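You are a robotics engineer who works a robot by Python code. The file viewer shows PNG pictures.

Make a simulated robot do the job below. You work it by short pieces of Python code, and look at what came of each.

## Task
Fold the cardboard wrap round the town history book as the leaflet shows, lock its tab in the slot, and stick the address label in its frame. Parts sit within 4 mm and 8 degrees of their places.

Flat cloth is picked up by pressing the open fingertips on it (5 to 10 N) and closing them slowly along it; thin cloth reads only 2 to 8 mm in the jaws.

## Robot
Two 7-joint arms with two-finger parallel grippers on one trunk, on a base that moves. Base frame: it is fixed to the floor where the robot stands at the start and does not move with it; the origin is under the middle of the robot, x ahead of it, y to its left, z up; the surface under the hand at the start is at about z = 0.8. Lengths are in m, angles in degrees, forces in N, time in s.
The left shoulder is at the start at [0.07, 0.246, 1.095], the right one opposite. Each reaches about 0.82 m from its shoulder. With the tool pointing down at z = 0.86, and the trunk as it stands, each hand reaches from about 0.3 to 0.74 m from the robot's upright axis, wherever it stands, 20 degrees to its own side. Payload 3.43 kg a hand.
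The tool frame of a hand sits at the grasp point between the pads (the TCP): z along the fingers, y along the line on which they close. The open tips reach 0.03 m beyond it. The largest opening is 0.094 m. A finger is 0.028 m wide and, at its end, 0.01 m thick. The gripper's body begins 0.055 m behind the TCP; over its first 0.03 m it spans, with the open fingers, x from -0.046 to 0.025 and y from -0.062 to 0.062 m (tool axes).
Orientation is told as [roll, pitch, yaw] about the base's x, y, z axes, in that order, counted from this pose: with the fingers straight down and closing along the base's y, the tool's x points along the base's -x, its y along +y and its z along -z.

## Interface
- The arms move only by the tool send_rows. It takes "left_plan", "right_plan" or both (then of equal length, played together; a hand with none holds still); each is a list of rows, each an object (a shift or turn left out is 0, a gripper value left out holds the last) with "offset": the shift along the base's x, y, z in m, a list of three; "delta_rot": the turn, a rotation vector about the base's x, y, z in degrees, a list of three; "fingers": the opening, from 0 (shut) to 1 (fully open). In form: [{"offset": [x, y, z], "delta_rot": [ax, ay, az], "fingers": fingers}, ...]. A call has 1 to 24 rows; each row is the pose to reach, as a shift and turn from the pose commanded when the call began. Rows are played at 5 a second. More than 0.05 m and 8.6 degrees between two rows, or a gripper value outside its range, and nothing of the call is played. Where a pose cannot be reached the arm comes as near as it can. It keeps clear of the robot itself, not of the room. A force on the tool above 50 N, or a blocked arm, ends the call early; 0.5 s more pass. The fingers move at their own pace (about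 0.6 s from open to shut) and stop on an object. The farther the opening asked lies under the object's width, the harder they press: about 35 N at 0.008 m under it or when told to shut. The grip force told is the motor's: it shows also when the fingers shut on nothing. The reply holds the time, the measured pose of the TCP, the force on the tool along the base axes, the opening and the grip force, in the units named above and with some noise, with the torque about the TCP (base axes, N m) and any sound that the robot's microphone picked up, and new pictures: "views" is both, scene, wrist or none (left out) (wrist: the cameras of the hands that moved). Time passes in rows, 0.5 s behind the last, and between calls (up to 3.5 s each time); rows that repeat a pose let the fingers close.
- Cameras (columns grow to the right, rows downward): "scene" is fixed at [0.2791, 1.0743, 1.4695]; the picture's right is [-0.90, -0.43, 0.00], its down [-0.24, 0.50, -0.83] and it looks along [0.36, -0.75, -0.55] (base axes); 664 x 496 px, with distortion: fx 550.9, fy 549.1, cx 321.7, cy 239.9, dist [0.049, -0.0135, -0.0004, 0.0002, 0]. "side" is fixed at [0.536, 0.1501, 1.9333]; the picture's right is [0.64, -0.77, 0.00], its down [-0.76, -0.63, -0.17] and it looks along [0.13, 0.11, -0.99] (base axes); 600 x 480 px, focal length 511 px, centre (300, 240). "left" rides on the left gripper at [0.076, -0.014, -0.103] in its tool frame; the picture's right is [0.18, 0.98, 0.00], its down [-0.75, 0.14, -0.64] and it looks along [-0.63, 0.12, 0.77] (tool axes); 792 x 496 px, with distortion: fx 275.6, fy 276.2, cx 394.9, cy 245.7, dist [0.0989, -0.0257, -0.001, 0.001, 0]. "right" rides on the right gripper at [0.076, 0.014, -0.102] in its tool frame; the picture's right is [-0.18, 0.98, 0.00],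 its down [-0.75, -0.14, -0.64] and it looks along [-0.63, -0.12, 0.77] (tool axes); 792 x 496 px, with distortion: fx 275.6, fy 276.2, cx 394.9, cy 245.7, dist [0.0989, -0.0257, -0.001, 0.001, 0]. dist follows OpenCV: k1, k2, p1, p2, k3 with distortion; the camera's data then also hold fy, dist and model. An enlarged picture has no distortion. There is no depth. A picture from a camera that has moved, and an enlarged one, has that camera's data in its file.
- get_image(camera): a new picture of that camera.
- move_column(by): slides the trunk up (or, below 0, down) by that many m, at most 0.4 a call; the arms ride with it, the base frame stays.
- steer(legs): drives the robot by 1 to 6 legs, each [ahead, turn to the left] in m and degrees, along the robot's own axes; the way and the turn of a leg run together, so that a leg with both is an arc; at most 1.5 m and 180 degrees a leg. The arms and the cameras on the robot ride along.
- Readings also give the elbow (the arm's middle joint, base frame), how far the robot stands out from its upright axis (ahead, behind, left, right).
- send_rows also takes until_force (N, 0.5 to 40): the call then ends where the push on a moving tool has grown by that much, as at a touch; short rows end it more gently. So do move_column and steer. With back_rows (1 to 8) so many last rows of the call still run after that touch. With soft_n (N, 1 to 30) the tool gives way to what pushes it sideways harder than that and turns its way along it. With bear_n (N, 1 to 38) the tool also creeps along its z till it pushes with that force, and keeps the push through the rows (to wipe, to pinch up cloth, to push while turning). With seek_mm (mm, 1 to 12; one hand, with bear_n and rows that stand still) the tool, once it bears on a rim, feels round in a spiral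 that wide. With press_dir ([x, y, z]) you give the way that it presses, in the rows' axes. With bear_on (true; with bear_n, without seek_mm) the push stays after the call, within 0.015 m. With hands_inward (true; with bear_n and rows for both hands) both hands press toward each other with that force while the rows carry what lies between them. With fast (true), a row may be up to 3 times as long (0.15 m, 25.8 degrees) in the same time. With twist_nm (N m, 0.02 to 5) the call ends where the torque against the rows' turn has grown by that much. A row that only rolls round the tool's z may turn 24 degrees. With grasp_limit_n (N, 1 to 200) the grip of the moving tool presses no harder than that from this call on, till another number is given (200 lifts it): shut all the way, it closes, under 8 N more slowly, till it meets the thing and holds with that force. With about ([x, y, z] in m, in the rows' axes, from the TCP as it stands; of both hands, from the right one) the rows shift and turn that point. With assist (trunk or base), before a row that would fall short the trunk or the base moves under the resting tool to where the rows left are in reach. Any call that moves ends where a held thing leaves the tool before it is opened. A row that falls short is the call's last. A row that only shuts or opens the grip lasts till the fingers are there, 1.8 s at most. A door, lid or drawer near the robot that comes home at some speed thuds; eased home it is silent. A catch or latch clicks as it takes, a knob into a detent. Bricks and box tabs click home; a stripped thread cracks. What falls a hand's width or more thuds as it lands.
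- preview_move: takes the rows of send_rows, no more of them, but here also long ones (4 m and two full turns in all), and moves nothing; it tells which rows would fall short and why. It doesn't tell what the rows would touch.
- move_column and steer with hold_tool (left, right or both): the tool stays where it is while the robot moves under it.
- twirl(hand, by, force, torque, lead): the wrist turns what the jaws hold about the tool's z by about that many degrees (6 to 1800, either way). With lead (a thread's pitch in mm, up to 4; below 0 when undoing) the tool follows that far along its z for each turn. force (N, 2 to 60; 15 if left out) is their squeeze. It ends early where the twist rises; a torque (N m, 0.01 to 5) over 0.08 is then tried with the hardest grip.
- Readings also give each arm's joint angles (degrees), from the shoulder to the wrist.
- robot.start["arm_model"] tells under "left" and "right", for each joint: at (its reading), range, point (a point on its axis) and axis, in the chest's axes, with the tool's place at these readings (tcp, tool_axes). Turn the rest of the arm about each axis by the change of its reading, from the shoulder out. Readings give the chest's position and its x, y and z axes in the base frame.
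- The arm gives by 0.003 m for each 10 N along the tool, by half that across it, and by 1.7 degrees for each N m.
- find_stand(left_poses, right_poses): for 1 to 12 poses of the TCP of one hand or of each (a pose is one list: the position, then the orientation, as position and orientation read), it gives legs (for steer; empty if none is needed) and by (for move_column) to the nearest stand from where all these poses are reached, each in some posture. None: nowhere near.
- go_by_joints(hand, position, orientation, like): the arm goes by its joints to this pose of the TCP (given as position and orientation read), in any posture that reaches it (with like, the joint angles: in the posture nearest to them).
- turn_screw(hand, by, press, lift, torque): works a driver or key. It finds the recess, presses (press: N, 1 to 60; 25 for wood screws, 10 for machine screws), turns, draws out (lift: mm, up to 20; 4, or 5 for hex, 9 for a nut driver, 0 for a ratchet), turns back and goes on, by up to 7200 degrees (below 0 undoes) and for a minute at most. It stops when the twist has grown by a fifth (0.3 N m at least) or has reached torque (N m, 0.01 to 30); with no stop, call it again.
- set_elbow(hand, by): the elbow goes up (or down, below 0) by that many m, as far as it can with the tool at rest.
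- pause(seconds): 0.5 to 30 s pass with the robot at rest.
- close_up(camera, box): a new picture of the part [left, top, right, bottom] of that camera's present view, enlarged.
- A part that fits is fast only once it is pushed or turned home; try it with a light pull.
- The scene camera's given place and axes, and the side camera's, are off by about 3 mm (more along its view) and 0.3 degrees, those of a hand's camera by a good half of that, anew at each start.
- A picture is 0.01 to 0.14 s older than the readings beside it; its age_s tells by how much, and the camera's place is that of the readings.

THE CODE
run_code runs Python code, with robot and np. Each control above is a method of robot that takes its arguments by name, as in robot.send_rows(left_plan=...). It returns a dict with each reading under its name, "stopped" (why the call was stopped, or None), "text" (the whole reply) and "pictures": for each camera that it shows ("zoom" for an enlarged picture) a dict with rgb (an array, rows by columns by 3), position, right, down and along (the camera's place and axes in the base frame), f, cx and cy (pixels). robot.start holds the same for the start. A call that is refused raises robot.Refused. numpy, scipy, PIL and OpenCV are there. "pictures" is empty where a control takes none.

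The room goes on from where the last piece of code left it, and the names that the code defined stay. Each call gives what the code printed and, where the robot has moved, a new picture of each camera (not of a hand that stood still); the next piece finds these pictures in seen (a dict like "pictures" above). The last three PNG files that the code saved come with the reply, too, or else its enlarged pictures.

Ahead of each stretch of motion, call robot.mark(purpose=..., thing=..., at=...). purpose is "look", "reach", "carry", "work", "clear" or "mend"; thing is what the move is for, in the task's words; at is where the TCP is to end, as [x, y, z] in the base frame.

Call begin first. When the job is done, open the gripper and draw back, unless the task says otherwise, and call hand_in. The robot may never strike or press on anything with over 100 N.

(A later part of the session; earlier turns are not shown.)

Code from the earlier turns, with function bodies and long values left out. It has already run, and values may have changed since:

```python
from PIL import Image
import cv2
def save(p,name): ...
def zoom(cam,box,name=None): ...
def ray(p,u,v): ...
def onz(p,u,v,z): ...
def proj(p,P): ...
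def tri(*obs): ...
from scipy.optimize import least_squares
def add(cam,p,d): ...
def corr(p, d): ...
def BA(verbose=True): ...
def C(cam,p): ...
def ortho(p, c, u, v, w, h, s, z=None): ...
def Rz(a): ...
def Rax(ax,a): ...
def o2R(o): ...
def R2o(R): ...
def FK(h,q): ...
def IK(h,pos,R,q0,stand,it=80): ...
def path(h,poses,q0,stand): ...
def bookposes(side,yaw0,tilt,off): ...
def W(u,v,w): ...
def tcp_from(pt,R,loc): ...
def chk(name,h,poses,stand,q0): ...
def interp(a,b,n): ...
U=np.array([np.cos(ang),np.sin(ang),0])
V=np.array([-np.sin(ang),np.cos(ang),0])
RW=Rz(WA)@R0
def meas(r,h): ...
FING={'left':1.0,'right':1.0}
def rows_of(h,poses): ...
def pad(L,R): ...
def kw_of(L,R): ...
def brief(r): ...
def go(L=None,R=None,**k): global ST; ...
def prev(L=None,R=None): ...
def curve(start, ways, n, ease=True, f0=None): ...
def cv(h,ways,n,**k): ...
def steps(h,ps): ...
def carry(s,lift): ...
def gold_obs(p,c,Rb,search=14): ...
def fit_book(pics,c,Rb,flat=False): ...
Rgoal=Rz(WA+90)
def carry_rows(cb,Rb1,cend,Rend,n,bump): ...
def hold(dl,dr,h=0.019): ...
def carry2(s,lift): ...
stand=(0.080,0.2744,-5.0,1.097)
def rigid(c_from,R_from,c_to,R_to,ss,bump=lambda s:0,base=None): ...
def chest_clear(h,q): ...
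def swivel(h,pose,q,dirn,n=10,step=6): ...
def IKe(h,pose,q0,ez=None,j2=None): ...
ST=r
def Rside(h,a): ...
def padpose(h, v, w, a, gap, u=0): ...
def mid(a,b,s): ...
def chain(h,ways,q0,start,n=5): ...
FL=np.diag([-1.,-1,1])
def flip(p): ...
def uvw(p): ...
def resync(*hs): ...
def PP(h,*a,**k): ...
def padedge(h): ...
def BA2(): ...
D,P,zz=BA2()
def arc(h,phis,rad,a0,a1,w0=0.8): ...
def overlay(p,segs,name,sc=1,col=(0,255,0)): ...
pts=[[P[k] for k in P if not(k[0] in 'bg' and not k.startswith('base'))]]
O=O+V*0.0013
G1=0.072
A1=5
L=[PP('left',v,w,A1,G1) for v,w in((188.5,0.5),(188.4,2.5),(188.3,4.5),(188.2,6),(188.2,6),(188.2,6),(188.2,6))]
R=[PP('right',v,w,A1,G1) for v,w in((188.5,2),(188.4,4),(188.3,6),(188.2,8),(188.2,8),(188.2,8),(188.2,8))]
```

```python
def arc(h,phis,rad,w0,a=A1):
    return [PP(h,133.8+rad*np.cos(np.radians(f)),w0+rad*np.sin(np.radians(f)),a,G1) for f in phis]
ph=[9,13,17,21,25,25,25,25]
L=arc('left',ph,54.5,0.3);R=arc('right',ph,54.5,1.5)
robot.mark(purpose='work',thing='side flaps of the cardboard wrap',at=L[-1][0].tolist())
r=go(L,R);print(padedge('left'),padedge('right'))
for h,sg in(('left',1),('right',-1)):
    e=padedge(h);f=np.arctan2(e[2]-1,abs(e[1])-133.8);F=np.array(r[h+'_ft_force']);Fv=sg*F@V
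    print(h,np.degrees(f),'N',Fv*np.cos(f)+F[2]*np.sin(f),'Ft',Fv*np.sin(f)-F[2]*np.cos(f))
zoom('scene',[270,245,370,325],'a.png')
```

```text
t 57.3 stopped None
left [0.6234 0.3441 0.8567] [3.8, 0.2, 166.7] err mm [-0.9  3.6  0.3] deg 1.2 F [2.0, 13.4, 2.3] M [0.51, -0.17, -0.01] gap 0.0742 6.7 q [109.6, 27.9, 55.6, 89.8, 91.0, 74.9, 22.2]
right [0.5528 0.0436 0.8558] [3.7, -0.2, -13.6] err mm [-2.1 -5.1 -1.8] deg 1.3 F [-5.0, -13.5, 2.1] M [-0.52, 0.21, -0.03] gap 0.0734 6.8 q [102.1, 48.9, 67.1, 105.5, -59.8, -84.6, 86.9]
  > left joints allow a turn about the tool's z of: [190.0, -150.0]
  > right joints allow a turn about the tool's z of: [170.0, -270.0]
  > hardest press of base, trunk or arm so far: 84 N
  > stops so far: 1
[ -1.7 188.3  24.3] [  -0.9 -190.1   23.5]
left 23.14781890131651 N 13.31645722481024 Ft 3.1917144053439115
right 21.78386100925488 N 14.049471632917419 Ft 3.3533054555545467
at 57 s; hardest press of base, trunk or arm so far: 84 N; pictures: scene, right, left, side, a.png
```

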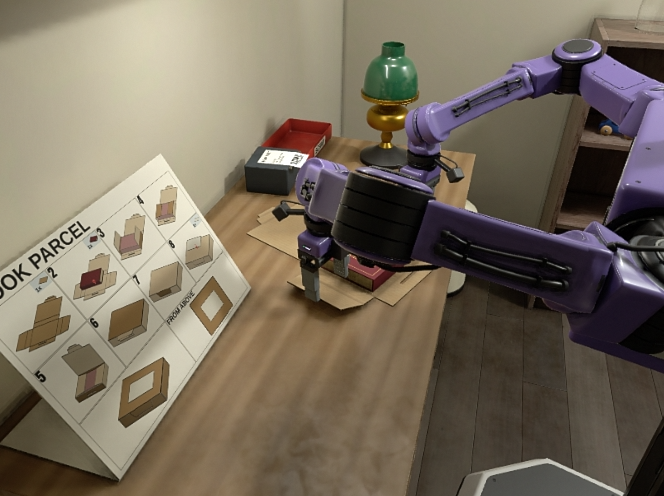

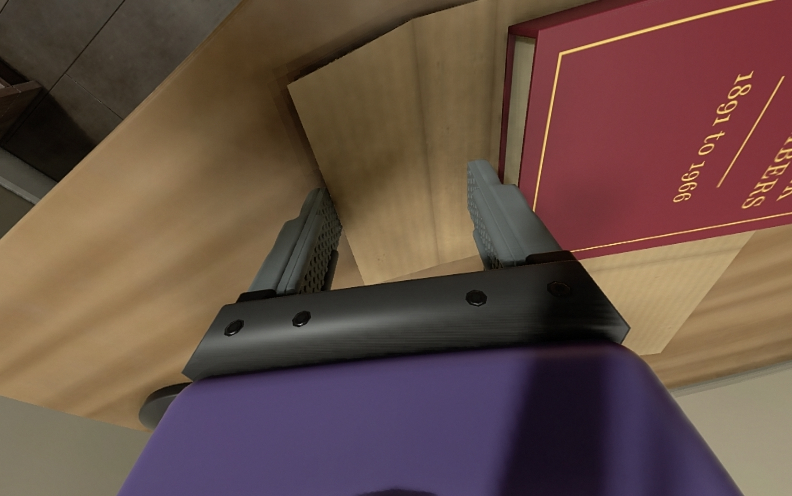

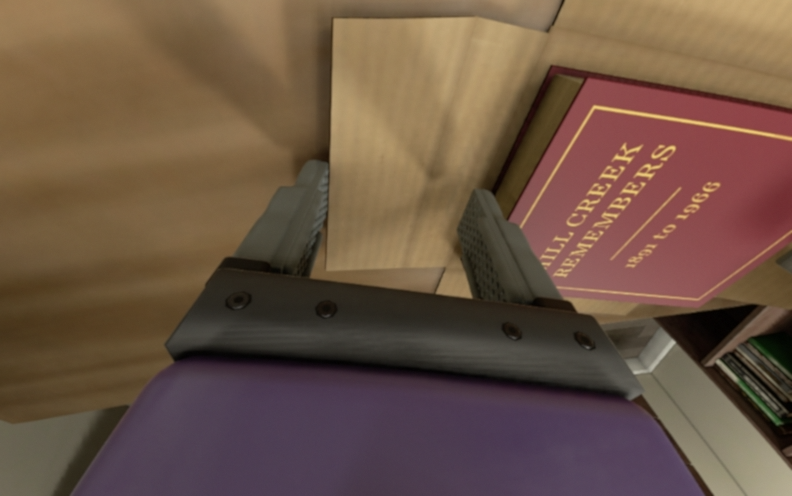

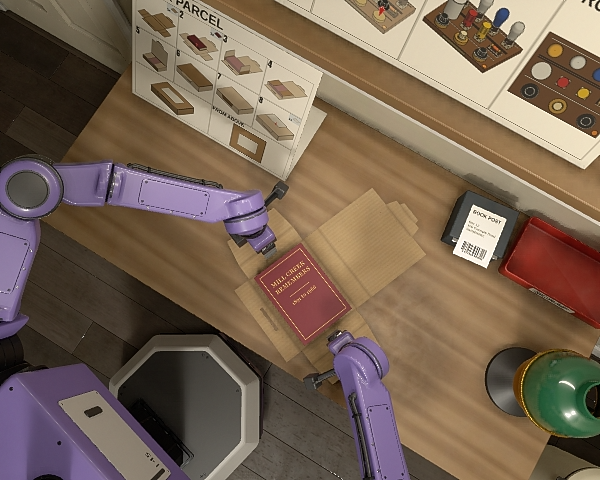

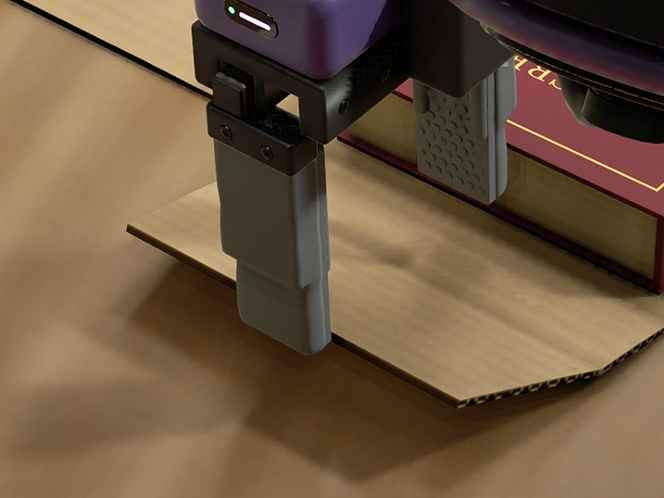

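```python
ph=[29,34,39,44,48,48,48,48]
L=arc('left',ph,54.5,0.3);R=arc('right',ph,54.5,1.5)
robot.mark(purpose='work',thing='side flaps of the cardboard wrap',at=L[-1][0].tolist())
r=go(L,R);print(padedge('left'),padedge('right'))
def ft():
  for h,sg in(('left',1),('right',-1)):
    e=padedge(h);f=np.arctan2(e[2]-1,abs(e[1])-133.8);F=np.array(ST[h+'_ft_force']);Fv=sg*F@V
    print(h,np.degrees(f),'N',Fv*np.cos(f)+F[2]*np.sin(f),'Ft',Fv*np.sin(f)-F[2]*np.cos(f))
ft()
zoom('scene',[270,245,370,325],'a.png')
```

```text
t 59.0 stopped None
left [0.6205 0.3306 0.8774] [3.9, 0.4, 166.7] err mm [-0.8  2.7  3.6] deg 1.2 F [3.1, 8.2, 5.1] M [0.48, -0.08, 0.01] gap 0.0734 3.7 q [111.3, 26.5, 56.9, 89.8, 91.8, 77.0, 22.6]
right [0.5575 0.0576 0.8751] [3.8, -0.3, -13.5] err mm [-0.4 -3.7  0.1] deg 1.2 F [-2.0, -9.5, 6.9] M [-0.54, 0.15, -0.02] gap 0.0731 4.3 q [103.5, 47.2, 68.8, 105.2, -57.0, -87.1, 89.0]
  > left joints allow a turn about the tool's z of: [190.0, -150.0]
  > right joints allow a turn about the tool's z of: [160.0, -270.0]
  > hardest press of base, trunk or arm so far: 84 N
  > stops so far: 1
[ -1.3 174.   45. ] [   0.5 -175.2   42.7]
left 47.58404185635686 N 9.629883552535372 Ft 2.979104740873297
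right 45.20684307077734 N 11.734236767762113 Ft 2.0257747314504817
at 59 s; hardest press of base, trunk or arm so far: 84 N; pictures: scene, right, left, side, a.png
```

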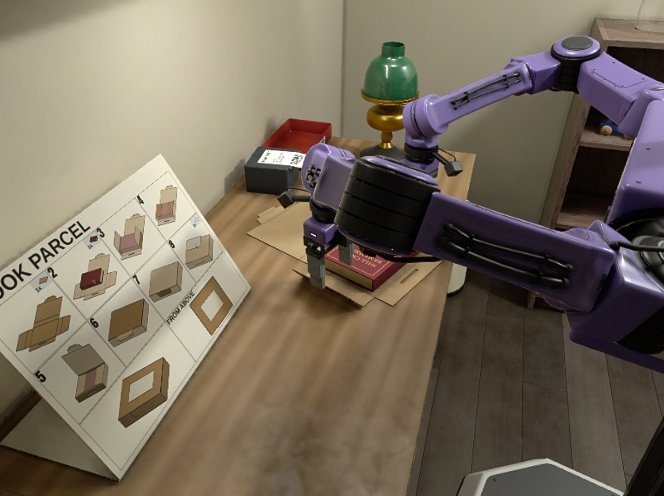

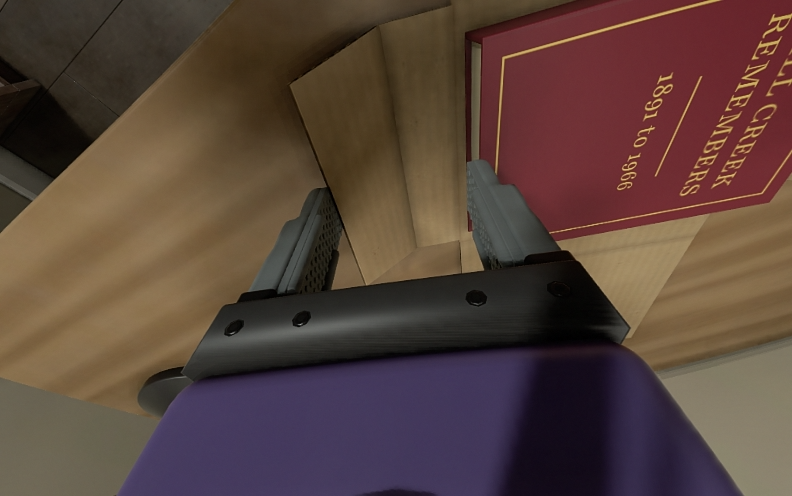

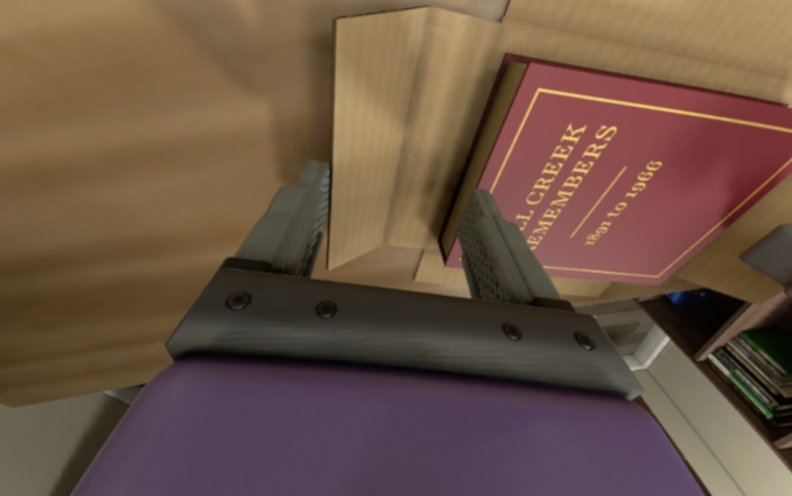

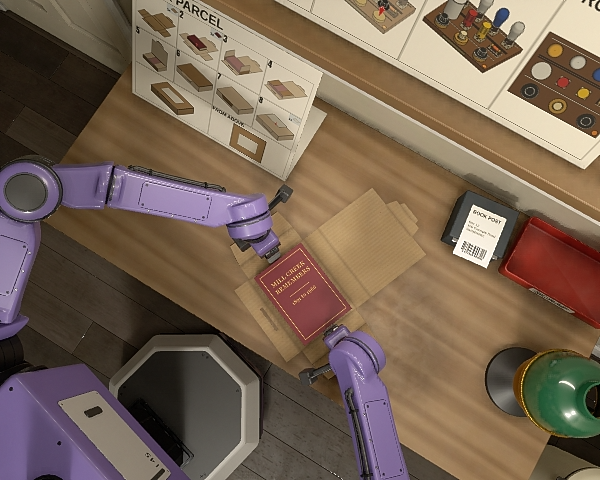

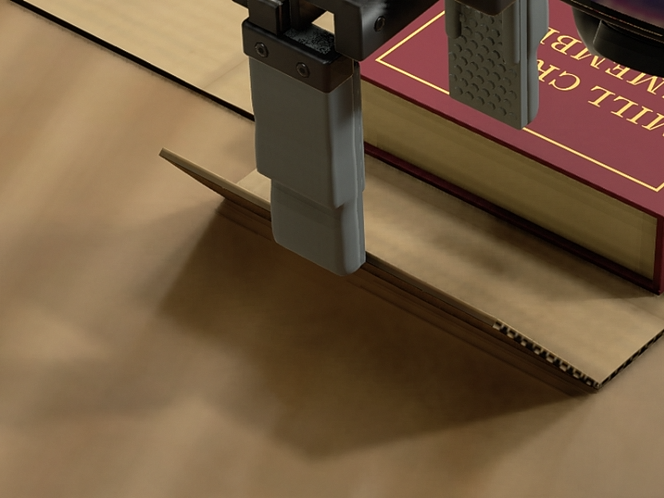

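```python
G2=0.036;A2=28
def rel(h,w0):
    o=[PP(h,133.8+r_*np.cos(np.radians(f)),w0+r_*np.sin(np.radians(f)),a,G1) for f,r_,a in((43,56.5,6),(37,59,8),(32,63,11))]
    return o+[PP(h,v,w,a,g) for v,w,a,g in((195,30,15,0.066),(201,23,19,0.056),(203,16,23,0.046),(200,11,26,0.038),(195,9,A2,G2),(192,9,A2,G2))]
L=rel('left',0.3);R=rel('right',1.5)
print(steps('left',L),steps('right',R))
robot.mark(purpose='reach',thing='underside of the side flaps',at=L[-1][0].tolist())
r=go(L,R);print(padedge('left'),padedge('right'))
zc_=C('scene',zoom('scene',[270,245,370,325],'a.png'));zs_=C('side',zoom('side',[215,195,400,395],'b.png'))
```

```text
(np.float64(0.0151), np.float64(4.0)) (np.float64(0.0151), np.float64(4.0))
t 61.5 stopped None
left [0.6314 0.3787 0.8457] [27.8, 0.3, 166.6] err mm [-2.2 -0.9  1.8] deg 0.4 F [0.1, -0.5, 1.0] M [0.03, -0.02, 0.01] gap 0.036 0.0 q [98.9, 44.1, 64.3, 88.2, 106.2, 67.9, 2.0]
right [0.5457 0.0085 0.8422] [27.8, -0.3, -13.3] err mm [ 0.1 -1.1 -1.7] deg 0.4 F [-0.2, 0.5, 0.3] M [0.02, 0.02, 0.02] gap 0.0361 0.0 q [93.1, 66.8, 72.3, 107.6, -54.4, -65.0, 57.8]
  > left joints allow a turn about the tool's z of: [170.0, -190.0]
  > right joints allow a turn about the tool's z of: [200.0, -230.0]
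  > hardest press of base, trunk or arm so far: 84 N
  > stops so far: 1
[ -1.8 190.7  10.8] [   0.5 -193.2    7.2]
at 62 s; hardest press of base, trunk or arm so far: 84 N; pictures: scene, right, left, side, a.png, b.png
```

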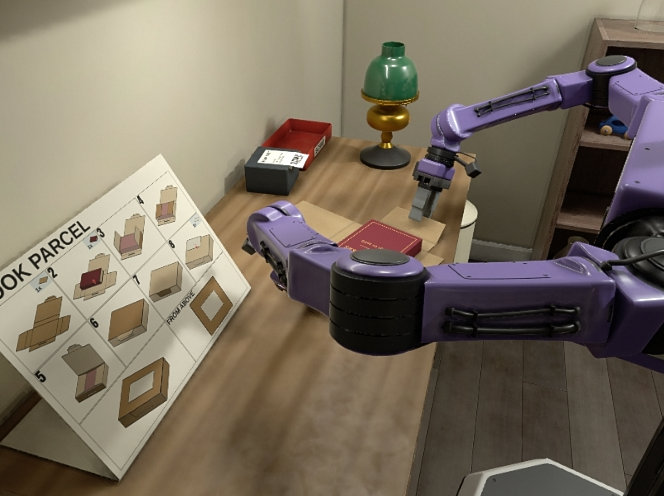

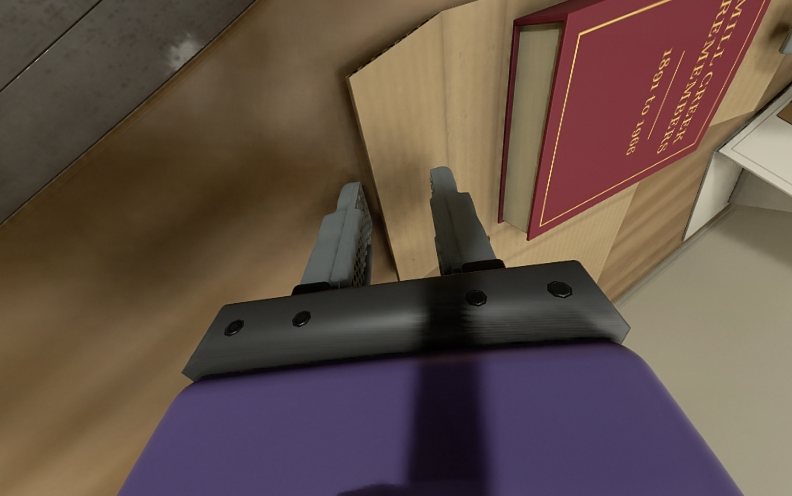

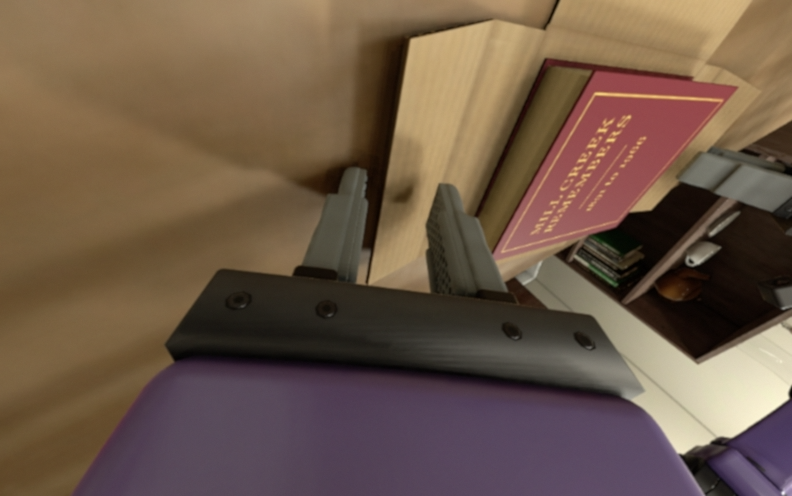

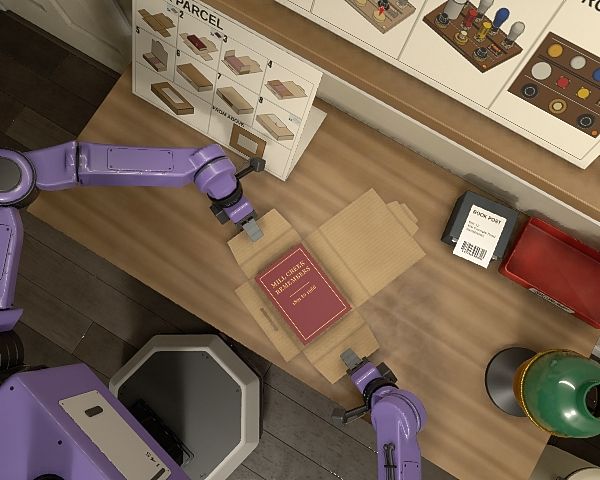

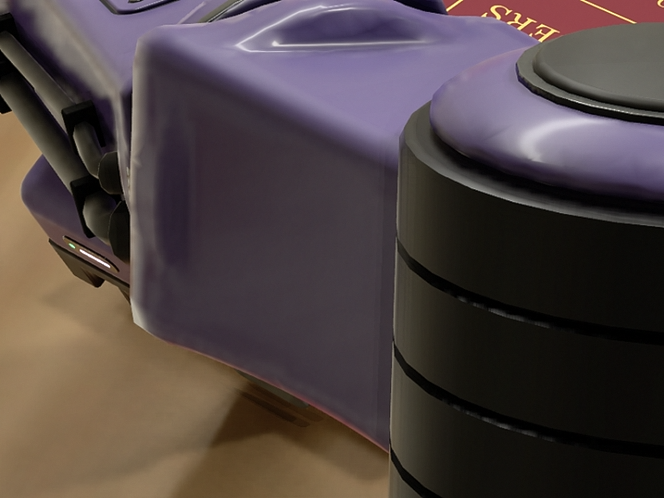

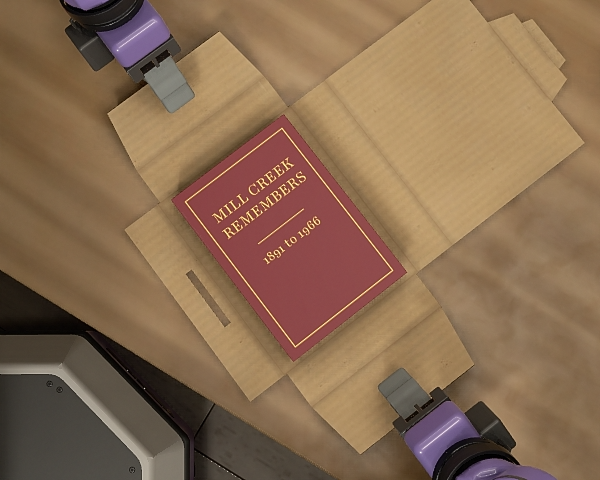

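```python
for k,q in(('frontL',(124,230)),('frontR',(250,402)),('lidR',(584,143)),('tabR',(567,79))): print(k,uvw(onz(zs_,*q,0.803)))
print('Lfar',uvw(tri((zs_,219,31),(C('left',seen['left']),410,37))[0]))
print('Rnear',uvw(tri((zs_,360,454),(C('right',seen['right']),351,76))[0]))
g7=fit_book([zs_],np.array([O[0],O[1],0.8345]),Rgoal,flat=True);print(uvw(g7[0]))
```

```text
frontL [-114.    97.7    3. ]
frontR [-114.6  -95.7    3. ]
lidR [274.  -96.4   3. ]
tabR [300.1 -40.    3. ]
Lfar [ 65.5 189.3  29. ]
Rnear [ -63.2 -188.7   24.4]
n [99] rms 0.23 [0.5915 0.1948 0.8345] [ 0.      0.0001 76.9444]
[ 1.8  0.6 34.5]
at 62 s; hardest press of base, trunk or arm so far: 84 N; pictures: none, as the robot has not moved
```

```python
O=O+U*0.0008+V*0.0003
def chainE(t1,t2,a,d,L1=37.2,L2=59.9,B=96.6):
    t1r,ph,ar=np.radians([t1,t1+t2,a]);M=np.array([B+L1*np.cos(t1r),1.5+L1*np.sin(t1r)])
    t=np.array([np.cos(ph),np.sin(ph)]);n=np.array([np.sin(ph),-np.cos(ph)]);Q=lambda s:M+s*t+1.5*n
    f=t1+t2
    if f<90-a: return Q(L2)-d*np.array([np.sin(ar),np.cos(ar)])
    if f<180-a: return Q(L2-d)
    return Q(L2-d-10)-10*np.array([np.cos(ar),-np.sin(ar)])
tr=[(0,24),(7,31),(17,38),(28,41),(40,42),(52,42),(64,42),(76,42),(88,42),(99,43),(102,47),(102,47)]
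Es=[chainE(*t,A2,18.5) for t in tr];print(np.round(Es,1))
tr2=[(101,55),(98,65),(94,76),(89,88),(85,96),(83,99),(82,100),(82,100),(82,100)]
ex=[(0,-1),(0.3,-1.5),(0.7,-2),(1.2,-2.5),(1.7,-3),(2,-3.5),(2.5,-4),(2.5,-4),(2.5,-4)]
Es2=[chainE(*t,A2,18.5)+e for t,e in zip(tr2,ex)];print(np.round(Es2,1))
def both(Es,a=A2,g=G2,dl=-0.7,dr=1.0): return [PP('left',e[0],e[1]+dl,a,g) for e in Es],[PP('right',e[0],e[1]+dr,a,g) for e in Es]
La,Ra=both([(186,8)]+Es);Lb,Rb_=both(Es2)
print(steps('left',La+Lb));prev(La+Lb,Ra+Rb_)
```

```text
[[180.4   8.2]
 [173.   25.4]
 [159.1  44.2]
 [145.7  57.1]
 [132.3  66.2]
 [118.1  72.2]
 [102.9  75.1]
 [ 87.5  74.9]
 [ 72.4  71.4]
 [ 59.1  64.9]
 [ 54.2  60.5]
 [ 54.2  60.5]]
[[52.6 55.9]
 [53.3 52.1]
 [55.2 48.2]
 [58.3 44. ]
 [61.3 41.2]
 [62.9 40. ]
 [64.  39.4]
 [64.  39.4]
 [64.  39.4]]
(np.float64(0.0234), np.float64(0.0))
every row is in reach
at 62 s; hardest press of base, trunk or arm so far: 84 N; pictures: scene, side
```

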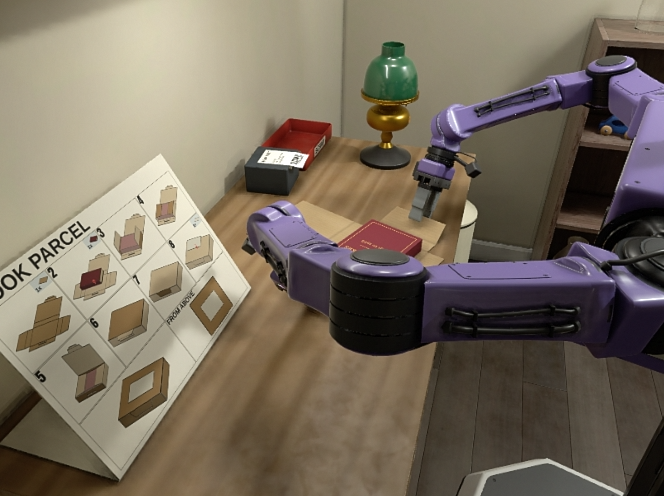

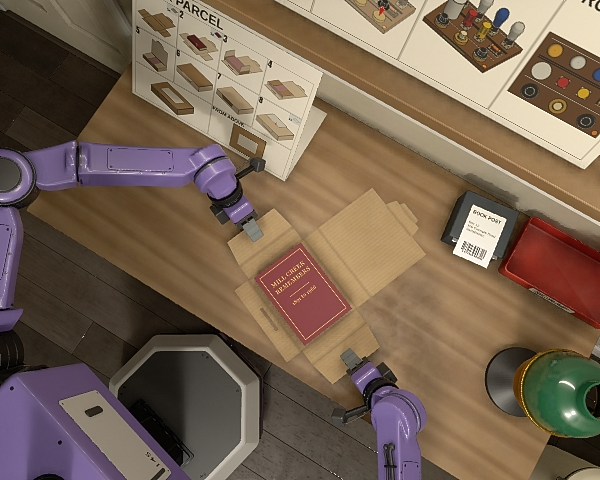

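```python
tr=[(0,24),(2,27),(6,31),(12,35),(19,38),(27,40),(35,41),(43,42),(51,42),(59,42),(67,42),(75,42),(83,42),(91,42),(98,43),(102,46),(102,47),(102,47)]
Es=[chainE(*t,A2,18.5) for t in tr]
La,Ra=both([(186,8)]+Es)
robot.mark(purpose='work',thing='side walls of the cardboard wrap',at=La[-1][0].tolist())
r=go(La,Ra);print(padedge('left'),padedge('right'))
zc_=C('scene',zoom('scene',[310,200,450,310],'a.png'));zs_=C('side',zoom('side',[215,195,400,395],'b.png'))
```

```text
t 65.6 stopped None
left [0.6014 0.2467 0.8959] [27.5, 0.2, 166.6] err mm [-1.2  1.1  1.2] deg 0.5 F [0.5, 3.0, 1.5] M [0.08, -0.02, 0.02] gap 0.0367 1.3 q [102.6, 28.8, 68.7, 89.4, 105.4, 65.3, 21.6]
right [0.5776 0.1421 0.8958] [27.5, -0.3, -13.2] err mm [-0.8 -1.7 -0.6] deg 0.6 F [-0.3, -3.5, 1.2] M [-0.13, 0.03, 0.02] gap 0.0361 1.0 q [97.7, 46.2, 75.7, 104.1, -56.0, -65.2, 77.8]
  > left joints allow a turn about the tool's z of: [190.0, -170.0]
  > right joints allow a turn about the tool's z of: [180.0, -260.0]
  > hardest press of base, trunk or arm so far: 84 N
  > stops so far: 1
[-1.3 55.5 60.8] [ -0.2 -56.3  60.9]
at 66 s; hardest press of base, trunk or arm so far: 84 N; pictures: scene, right, left, side, a.png, b.png
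```

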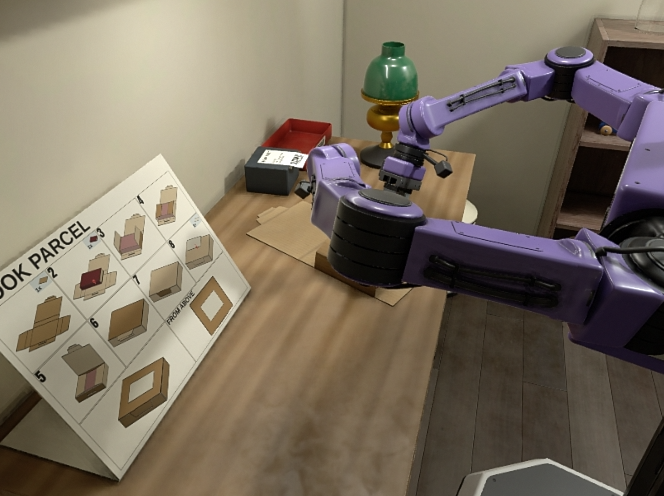

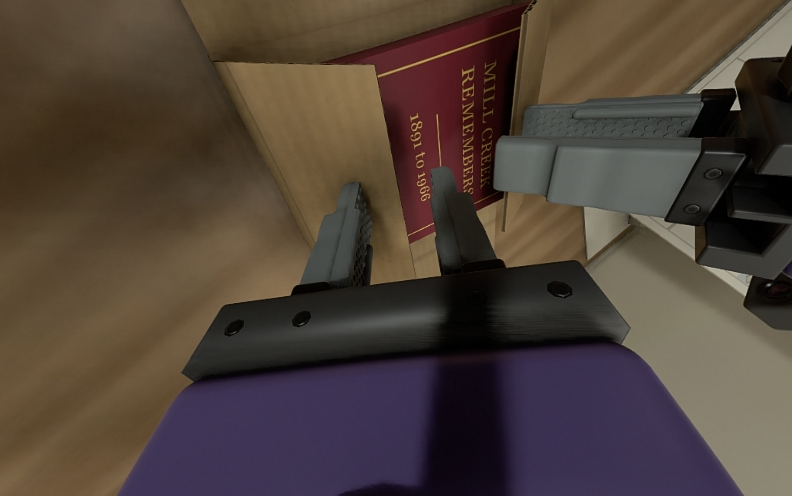

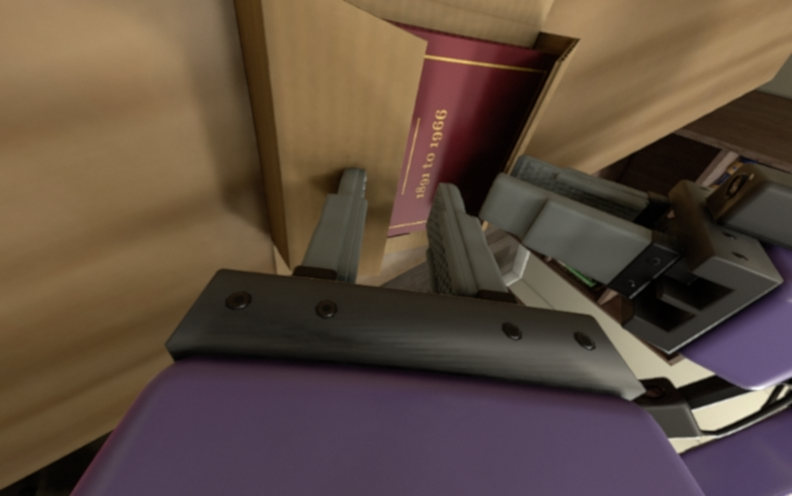

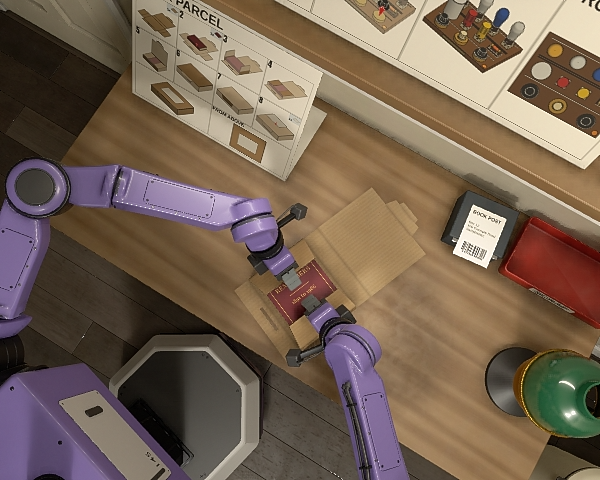

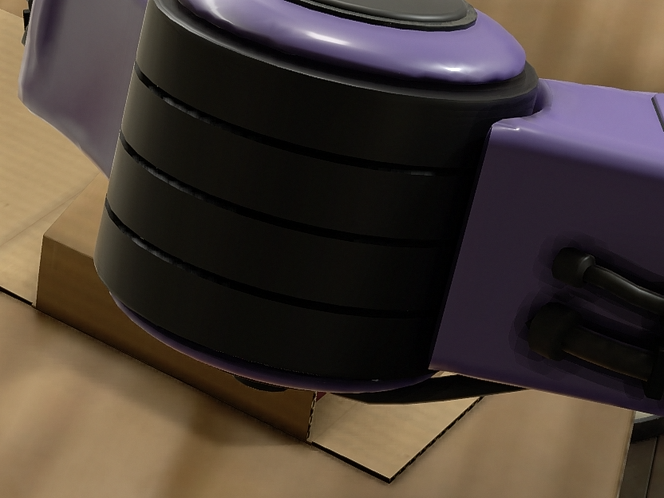

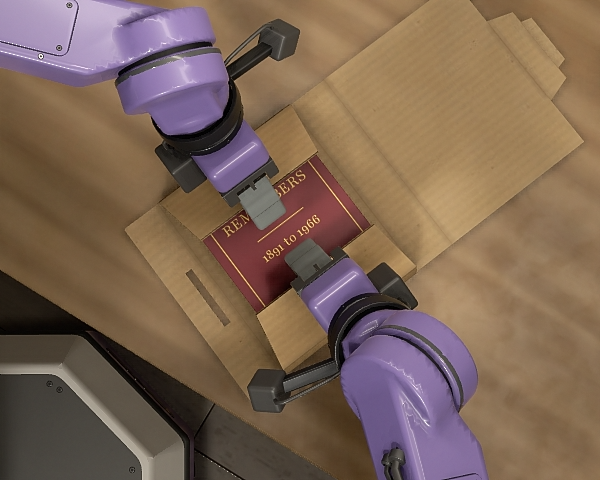

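```python
def sidept(sg,t1,t2,which,u,off=1.5):
    t1r,ph=np.radians([t1,t1+t2]);M=np.array([96.6+37.2*np.cos(t1r),1.5+37.2*np.sin(t1r)])
    q=M if which=='mid' else M+59.9*np.array([np.cos(ph),np.sin(ph)])
    nn=ph if which!='mid' else (ph+t1r)/2
    q=q+off*np.array([np.sin(nn),-np.cos(nn)]);return W(u,sg*q[0],q[1])
def fit_side(sg,obs,x0=(95,50)):
    s=least_squares(lambda x:np.concatenate([proj(p,sidept(sg,x[0],x[1],w_,u))[0]-q for p,w_,u,q in obs]),x0);print(sg,s.x,np.round(s.fun,1));return s.x
fit_side(1,[(zs_,'tip',63.5,(318,149)),(zs_,'mid',73.5,(292,104)),(zs_,'tip',-63.5,(202,238)),(zs_,'mid',-73.5,(163,204)),(C('left',seen['left']),'tip',63.5,(427,41))])
fit_side(-1,[(zs_,'tip',63.5,(376,224)),(zs_,'mid',73.5,(416,267)),(zs_,'tip',-63.5,(257,315)),(zs_,'mid',-73.5,(281,372)),(C('right',seen['right']),'tip',-63.5,(375,66)),(C('right',seen['right']),'mid',-73.5,(222,62))])
```

```text
1 [101.0711  44.1115] [-1.3  2.5 -0.8  2.8 -2.1  2.1 -2.5  1.  -2.3  4.6]
-1 [101.5452  46.6075] [-2.8  1.1 -0.8  0.1 -1.   0.3  2.2 -2.3 -3.3 -0.4  1.7  1. ]
at 66 s; hardest press of base, trunk or arm so far: 84 N; pictures: none, as the robot has not moved
```

```python
robot.mark(purpose='work',thing='side flaps of the cardboard wrap',at=Lb[-1][0].tolist())
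r=go(Lb,Rb_);print(padedge('left'),padedge('right'))
zs_=C('side',zoom('side',[235,225,375,365],'b.png'))
```

```text
t 67.8 stopped None
left [0.6033 0.254  0.876 ] [27.9, 0.5, 166.4] err mm [-1.6 -1.2  2.3] deg 0.6 F [1.3, -0.5, 6.0] M [0.04, -0.01, -0.04] gap 0.0359 0.1 q [100.5, 29.8, 68.1, 89.3, 104.9, 63.4, 20.4]
right [0.5753 0.1351 0.8766] [27.9, -0.4, -13.2] err mm [-0.8  0.9  1.2] deg 0.5 F [0.5, 1.4, 6.9] M [-0.02, -0.06, 0.03] gap 0.0353 0.0 q [96.1, 47.3, 74.4, 104.3, -57.8, -62.5, 75.4]
  > left joints allow a turn about the tool's z of: [190.0, -170.0]
  > right joints allow a turn about the tool's z of: [180.0, -260.0]
  > hardest press of base, trunk or arm so far: 84 N
  > stops so far: 1
[-0.9 62.5 41.1] [ -0.7 -63.1  41.8]
at 68 s; hardest press of base, trunk or arm so far: 84 N; pictures: scene, right, left, side, b.png
```

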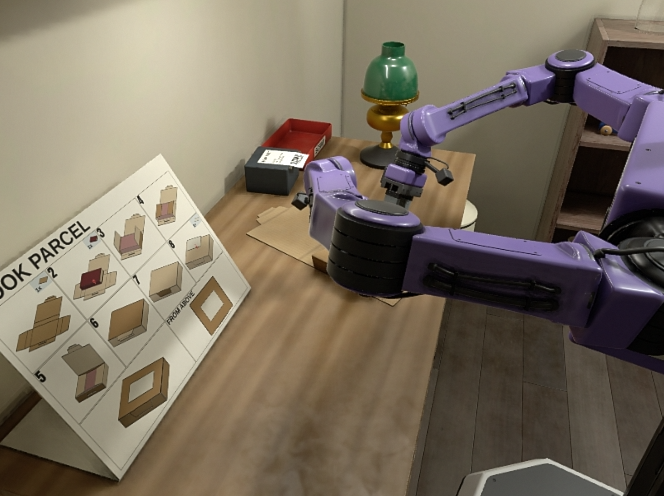

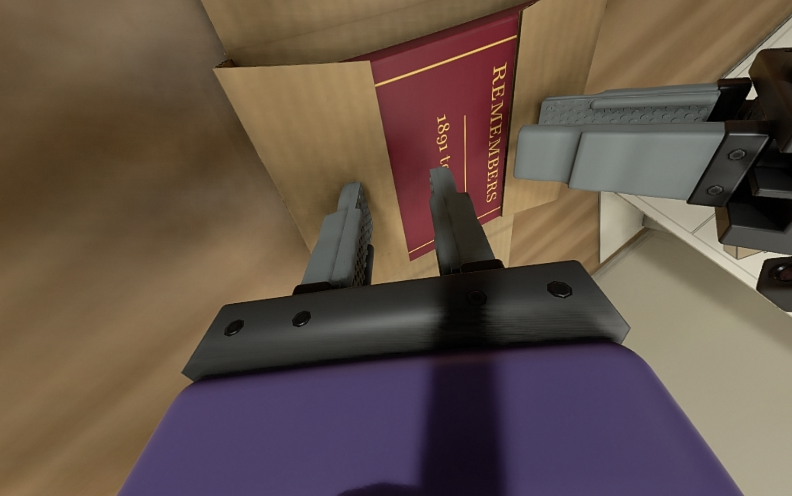

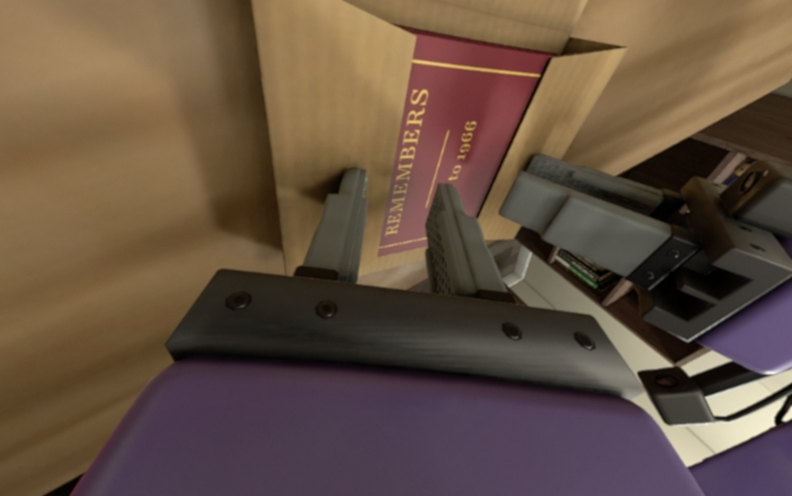

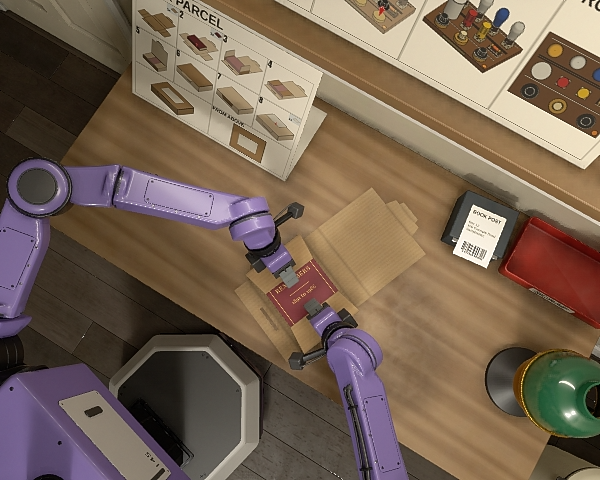

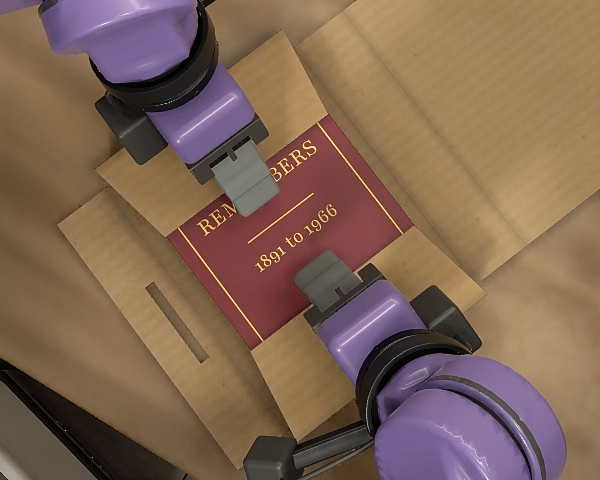

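```python
fit_side(1,[(zs_,'tip',63.5,(329,114)),(zs_,'mid',73.5,(283,30)),(zs_,'tip',-63.5,(167,237)),(zs_,'mid',-73.5,(95,170)),(C('left',seen['left']),'tip',63.5,(416,36))],(88,92))
fit_side(-1,[(zs_,'tip',63.5,(414,225)),(zs_,'mid',73.5,(486,293)),(zs_,'tip',-63.5,(251,350)),(C('right',seen['right']),'tip',-63.5,(370,61)),(C('right',seen['right']),'mid',-73.5,(214,69))],(88,92))
for k,q in(('frontL',(58,225)),('frontR',(238,470))): print(k,uvw(onz(zs_,*q,0.803)))
```

```text
1 [ 76.8324 103.3818] [-1.7  1.8 -1.8  0.6 -1.5  1.4 -0.3  0.4 -0.5  2.4]
-1 [82.3893 99.1484] [-2.   0.8 -0.4  1.5 -1.4  0.9  0.3 -0.1 -0.1  0.1]
frontL [-114.1   97.4    3. ]
frontR [-114.5  -95.7    3. ]
at 68 s; hardest press of base, trunk or arm so far: 84 N; pictures: none, as the robot has not moved
```

```python
O=O+U*0.0003+V*0.0005
RH=RW@FL
def holdpose(u,wtip,lean=0,v=0):
    R_=Rax(V,-lean)@RH
    return (tcp_from(W(u,v,wtip),R_,[-0.014 if lean>0 else 0,0,0.03]),R_,1.0)
G3=0.030
def frontpose(u,w,a,gap=G3,v=0):
    R_=Rax(V,-a)@Rz(90)@RW
    return (tcp_from(W(u,v,w),R_,[0,gap/2,0.03]),R_,gap/0.094)
L0=[PP('left',65,46,A2,G2),PP('left',67,56,A2,G2)];R0_=[PP('right',65,47,A2,G2),PP('right',68,58,A2,G2)]
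Lm=curve(L0[-1],[(W(10,62,108),Rside('left',20)@FL,0.45),(W(30,20,106),Rside('left',5)@FL,1.0),holdpose(35,66)],14,f0=G2/0.094)
eR=frontpose(-122,7,8)
Rm=curve(R0_[-1],[(W(-25,-70,108),mid(R0_[-1][1],eR[1],.2)),(W(-98,-30,90),mid(R0_[-1][1],eR[1],.7),eR[2]),eR],17,f0=G2/0.094)
Lm=Lm+[holdpose(35,w) for w in(56,47,42)]
print(steps('left',L0+Lm),steps('right',R0_+Rm));prev(L0+Lm,R0_+Rm)
def simarm(h,ps,q0=None,show=True):
    o=path(h,[a[:2] for a in ps],ST[h+'_joint angles'] if q0 is None else q0,stand)
    if show: print(h,'chest',min(chest_clear(h,b[0]) for b in o),'err',round(max(b[1] for b in o),4),np.round(o[-1][0]),'elbow',np.round(o[-1][2][3],2),'wrist',np.round(o[-1][2][5],2))
    return o
simarm('left',L0+Lm);o=simarm('right',R0_+Rm);simarm('right',[frontpose(-105,25,14),frontpose(-65,35,14)],o[-1][0]);
# rough hand-to-hand clearance
BOX=[((-0.046,0.025),(-0.062,0.062),(-0.085,-0.055)),((-0.055,0.035),(-0.05,0.05),(-0.135,-0.085)),((-0.05,0.05),(-0.05,0.05),(-0.24,-0.135))]
def handpts(h,pose,gap=None):
    g=(pose[2] if len(pose)>2 and pose[2] is not None else FING[h])*0.094 if gap is None else gap
    cy=-0.014 if h=='left' else 0.014
    bs=BOX+[((0.056,0.098),(cy-0.02,cy+0.02),(-0.135,-0.095)),((-0.014,0.014),(g/2,g/2+0.01),(0.008,0.03)),((-0.014,0.014),(-g/2-0.01,-g/2),(0.008,0.03)),((-0.015,0.015),(g/2,g/2+0.018),(-0.055,0.008)),((-0.015,0.015),(-g/2-0.018,-g/2),(-0.055,0.008))]
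    pts=[]
    for b in bs:
        ax=[np.linspace(a,c,max(2,int((c-a)/0.008)+1)) for a,c in b];pts.append(np.stack(np.meshgrid(*ax),-1).reshape(-1,3))
    return pose[0]+np.concatenate(pts)@pose[1].T
from scipy.spatial import cKDTree
def handgap(L,R):
    L,R=pad(L,R);return [int(1000*cKDTree(handpts('left',a)).query(handpts('right',b))[0].min()) for a,b in zip(L,R)]
print(handgap(L0+Lm,R0_+Rm));print(handgap([holdpose(35,38)],[frontpose(-115,1,8),frontpose(-100,28,14),frontpose(-80,40,14),frontpose(-66,38,14)]))
```

```text
(np.float64(0.0102), np.float64(2.2)) (np.float64(0.0147), np.float64(6.1))
every row is in reach
left chest 0.032 err 0.0001 [106.  -2.  58.  64.  96.  83.  24.] elbow [0.45 0.45 1.16] wrist [0.62 0.19 1.06]
right chest 0.068 err 0.0002 [ 97.  23.  72. 114. -72. -89.  36.] elbow [ 0.4  -0.09  1.12] wrist [0.46 0.23 1.03]
right chest 0.068 err 0.0 [ 99.  24.  74. 109. -73. -91.  32.] elbow [ 0.39 -0.09  1.13] wrist [0.49 0.22 1.05]
[48, 53, 54, 54, 52, 43, 31, 20, 25, 25, 19, 8, 2, 13, 20, 31, 39, 45, 48]
[42, 31, 8, 1]
at 68 s; hardest press of base, trunk or arm so far: 84 N; pictures: scene, side
```

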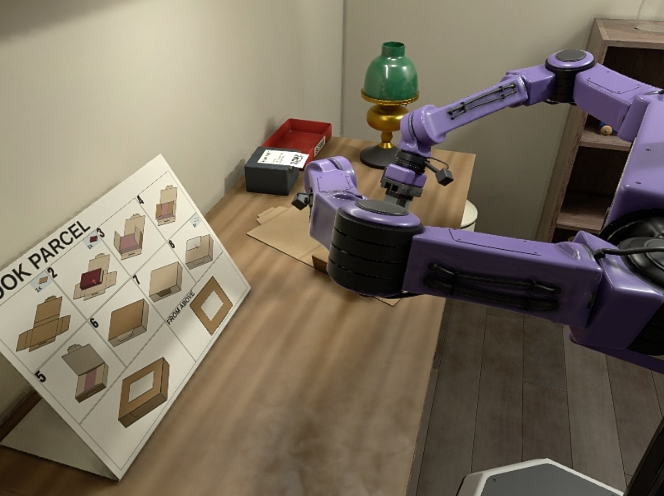

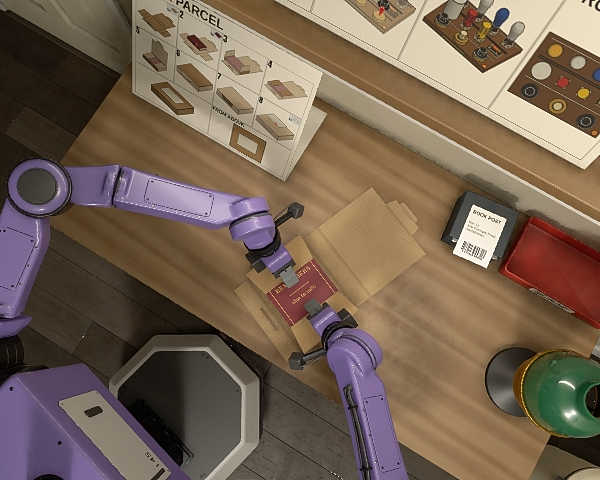

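```python
def armpts(o):
    p=o[2];el,wr=p[3],p[5]
    return np.linspace(el,wr,14)
def fullgap(L,R,qL=None,qR=None):
    L,R=pad(L,R);ol=simarm('left',L,qL);orr=simarm('right',R,qR);out=[]
    for a,b,x,y in zip(L,R,ol,orr):
        ha,hb=handpts('left',a),handpts('right',b);fa,fb=armpts(x),armpts(y)
        d=min(cKDTree(ha).query(hb)[0].min(),cKDTree(ha).query(fb)[0].min()-0.05,cKDTree(hb).query(fa)[0].min()-0.05,cKDTree(fa).query(fb)[0].min()-0.11)
        out.append(int(d*1000))
    print('gap',out);return ol[-1][0],orr[-1][0]
VF=12
def pinpose(u,wtip,lean=6,v=VF,g=0.06):
    R_=Rax(V,lean)@RW
    return (tcp_from(W(u,v,wtip),R_,[-0.014,0,0.03]),R_,g/0.094)
eL=frontpose(-122,7,8,v=VF)
Lm=curve(L0[-1],[(W(-28,72,108),mid(L0[-1][1],eL[1],.15)),(W(-100,42,90),mid(L0[-1][1],eL[1],.65),eL[2]),eL],17,f0=G2/0.094)
eR=pinpose(128,9)
Rm=curve(R0_[-1],[(W(35,-72,108),Rside('right',25)),(W(115,-30,88),mid(Rside('right',25),eR[1],.7),eR[2]),eR],17,f0=G2/0.094)
print(steps('left',L0+Lm),steps('right',R0_+Rm));prev(L0+Lm,R0_+Rm)
ql,qr=fullgap(L0+Lm,R0_+Rm)
fullgap([frontpose(-115,1,8,v=VF),frontpose(-100,28,14,v=VF),frontpose(-80,40,14,v=VF),frontpose(-62,38,14,v=VF)],[pinpose(128,3)],ql,qr)
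for nm,ps in(('L',Lm),('R',Rm)):
    print(nm,[tuple(int(x) for x in uvw(min(handpts('left' if nm=='L' else 'right',p),key=lambda q:q[2]))) for p in ps])
```

```text
(np.float64(0.0154), np.float64(6.1)) (np.float64(0.0152), np.float64(2.3))
every row is in reach
left chest 0.051 err 0.0002 [114.  12.  58. 111.  77.  67. -24.] elbow [0.44 0.53 1.2 ] wrist [0.46 0.24 1.03]
right chest 0.026 err 0.0002 [  88.   -6.   70.   26.  -37. -102.   70.] elbow [0.42 0.06 1.08] wrist [0.73 0.18 1.03]
gap [48, 53, 58, 67, 76, 82, 81, 64, 64, 45, 39, 35, 48, 64, 80, 73, 63, 49, 37]
left chest 0.049 err 0.0002 [116.  11.  58. 104.  77.  67. -29.] elbow [0.44 0.52 1.21] wrist [0.5  0.23 1.06]
right chest 0.025 err 0.0001 [  88.   -7.   70.   25.  -38. -102.   70.] elbow [0.42 0.06 1.07] wrist [0.73 0.18 1.02]
gap [32, 26, 8, 2]
L [(-20, 80, 57), (-29, 86, 65), (-37, 87, 68), (-45, 86, 68), (-53, 84, 67), (-61, 81, 66), (-69, 77, 65), (-75, 73, 63), (-80, 69, 61), (-84, 65, 58), (-86, 61, 55), (-86, 56, 50), (-134, 34, 42), (-135, 32, 31), (-134, 29, 19), (-133, 27, 10), (-131, 26, 5)]
R [(21, -79, 57), (33, -83, 64), (45, -85, 68), (56, -84, 68), (67, -83, 67), (80, -81, 66), (92, -78, 64), (103, -75, 61), (113, -72, 59), (120, -69, 56), (125, -66, 53), (128, -62, 49), (129, -55, 42), (130, -47, 32), (130, -38, 22), (128, -31, 13), (128, 42, 9)]
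at 68 s; hardest press of base, trunk or arm so far: 84 N; pictures: scene, side
```

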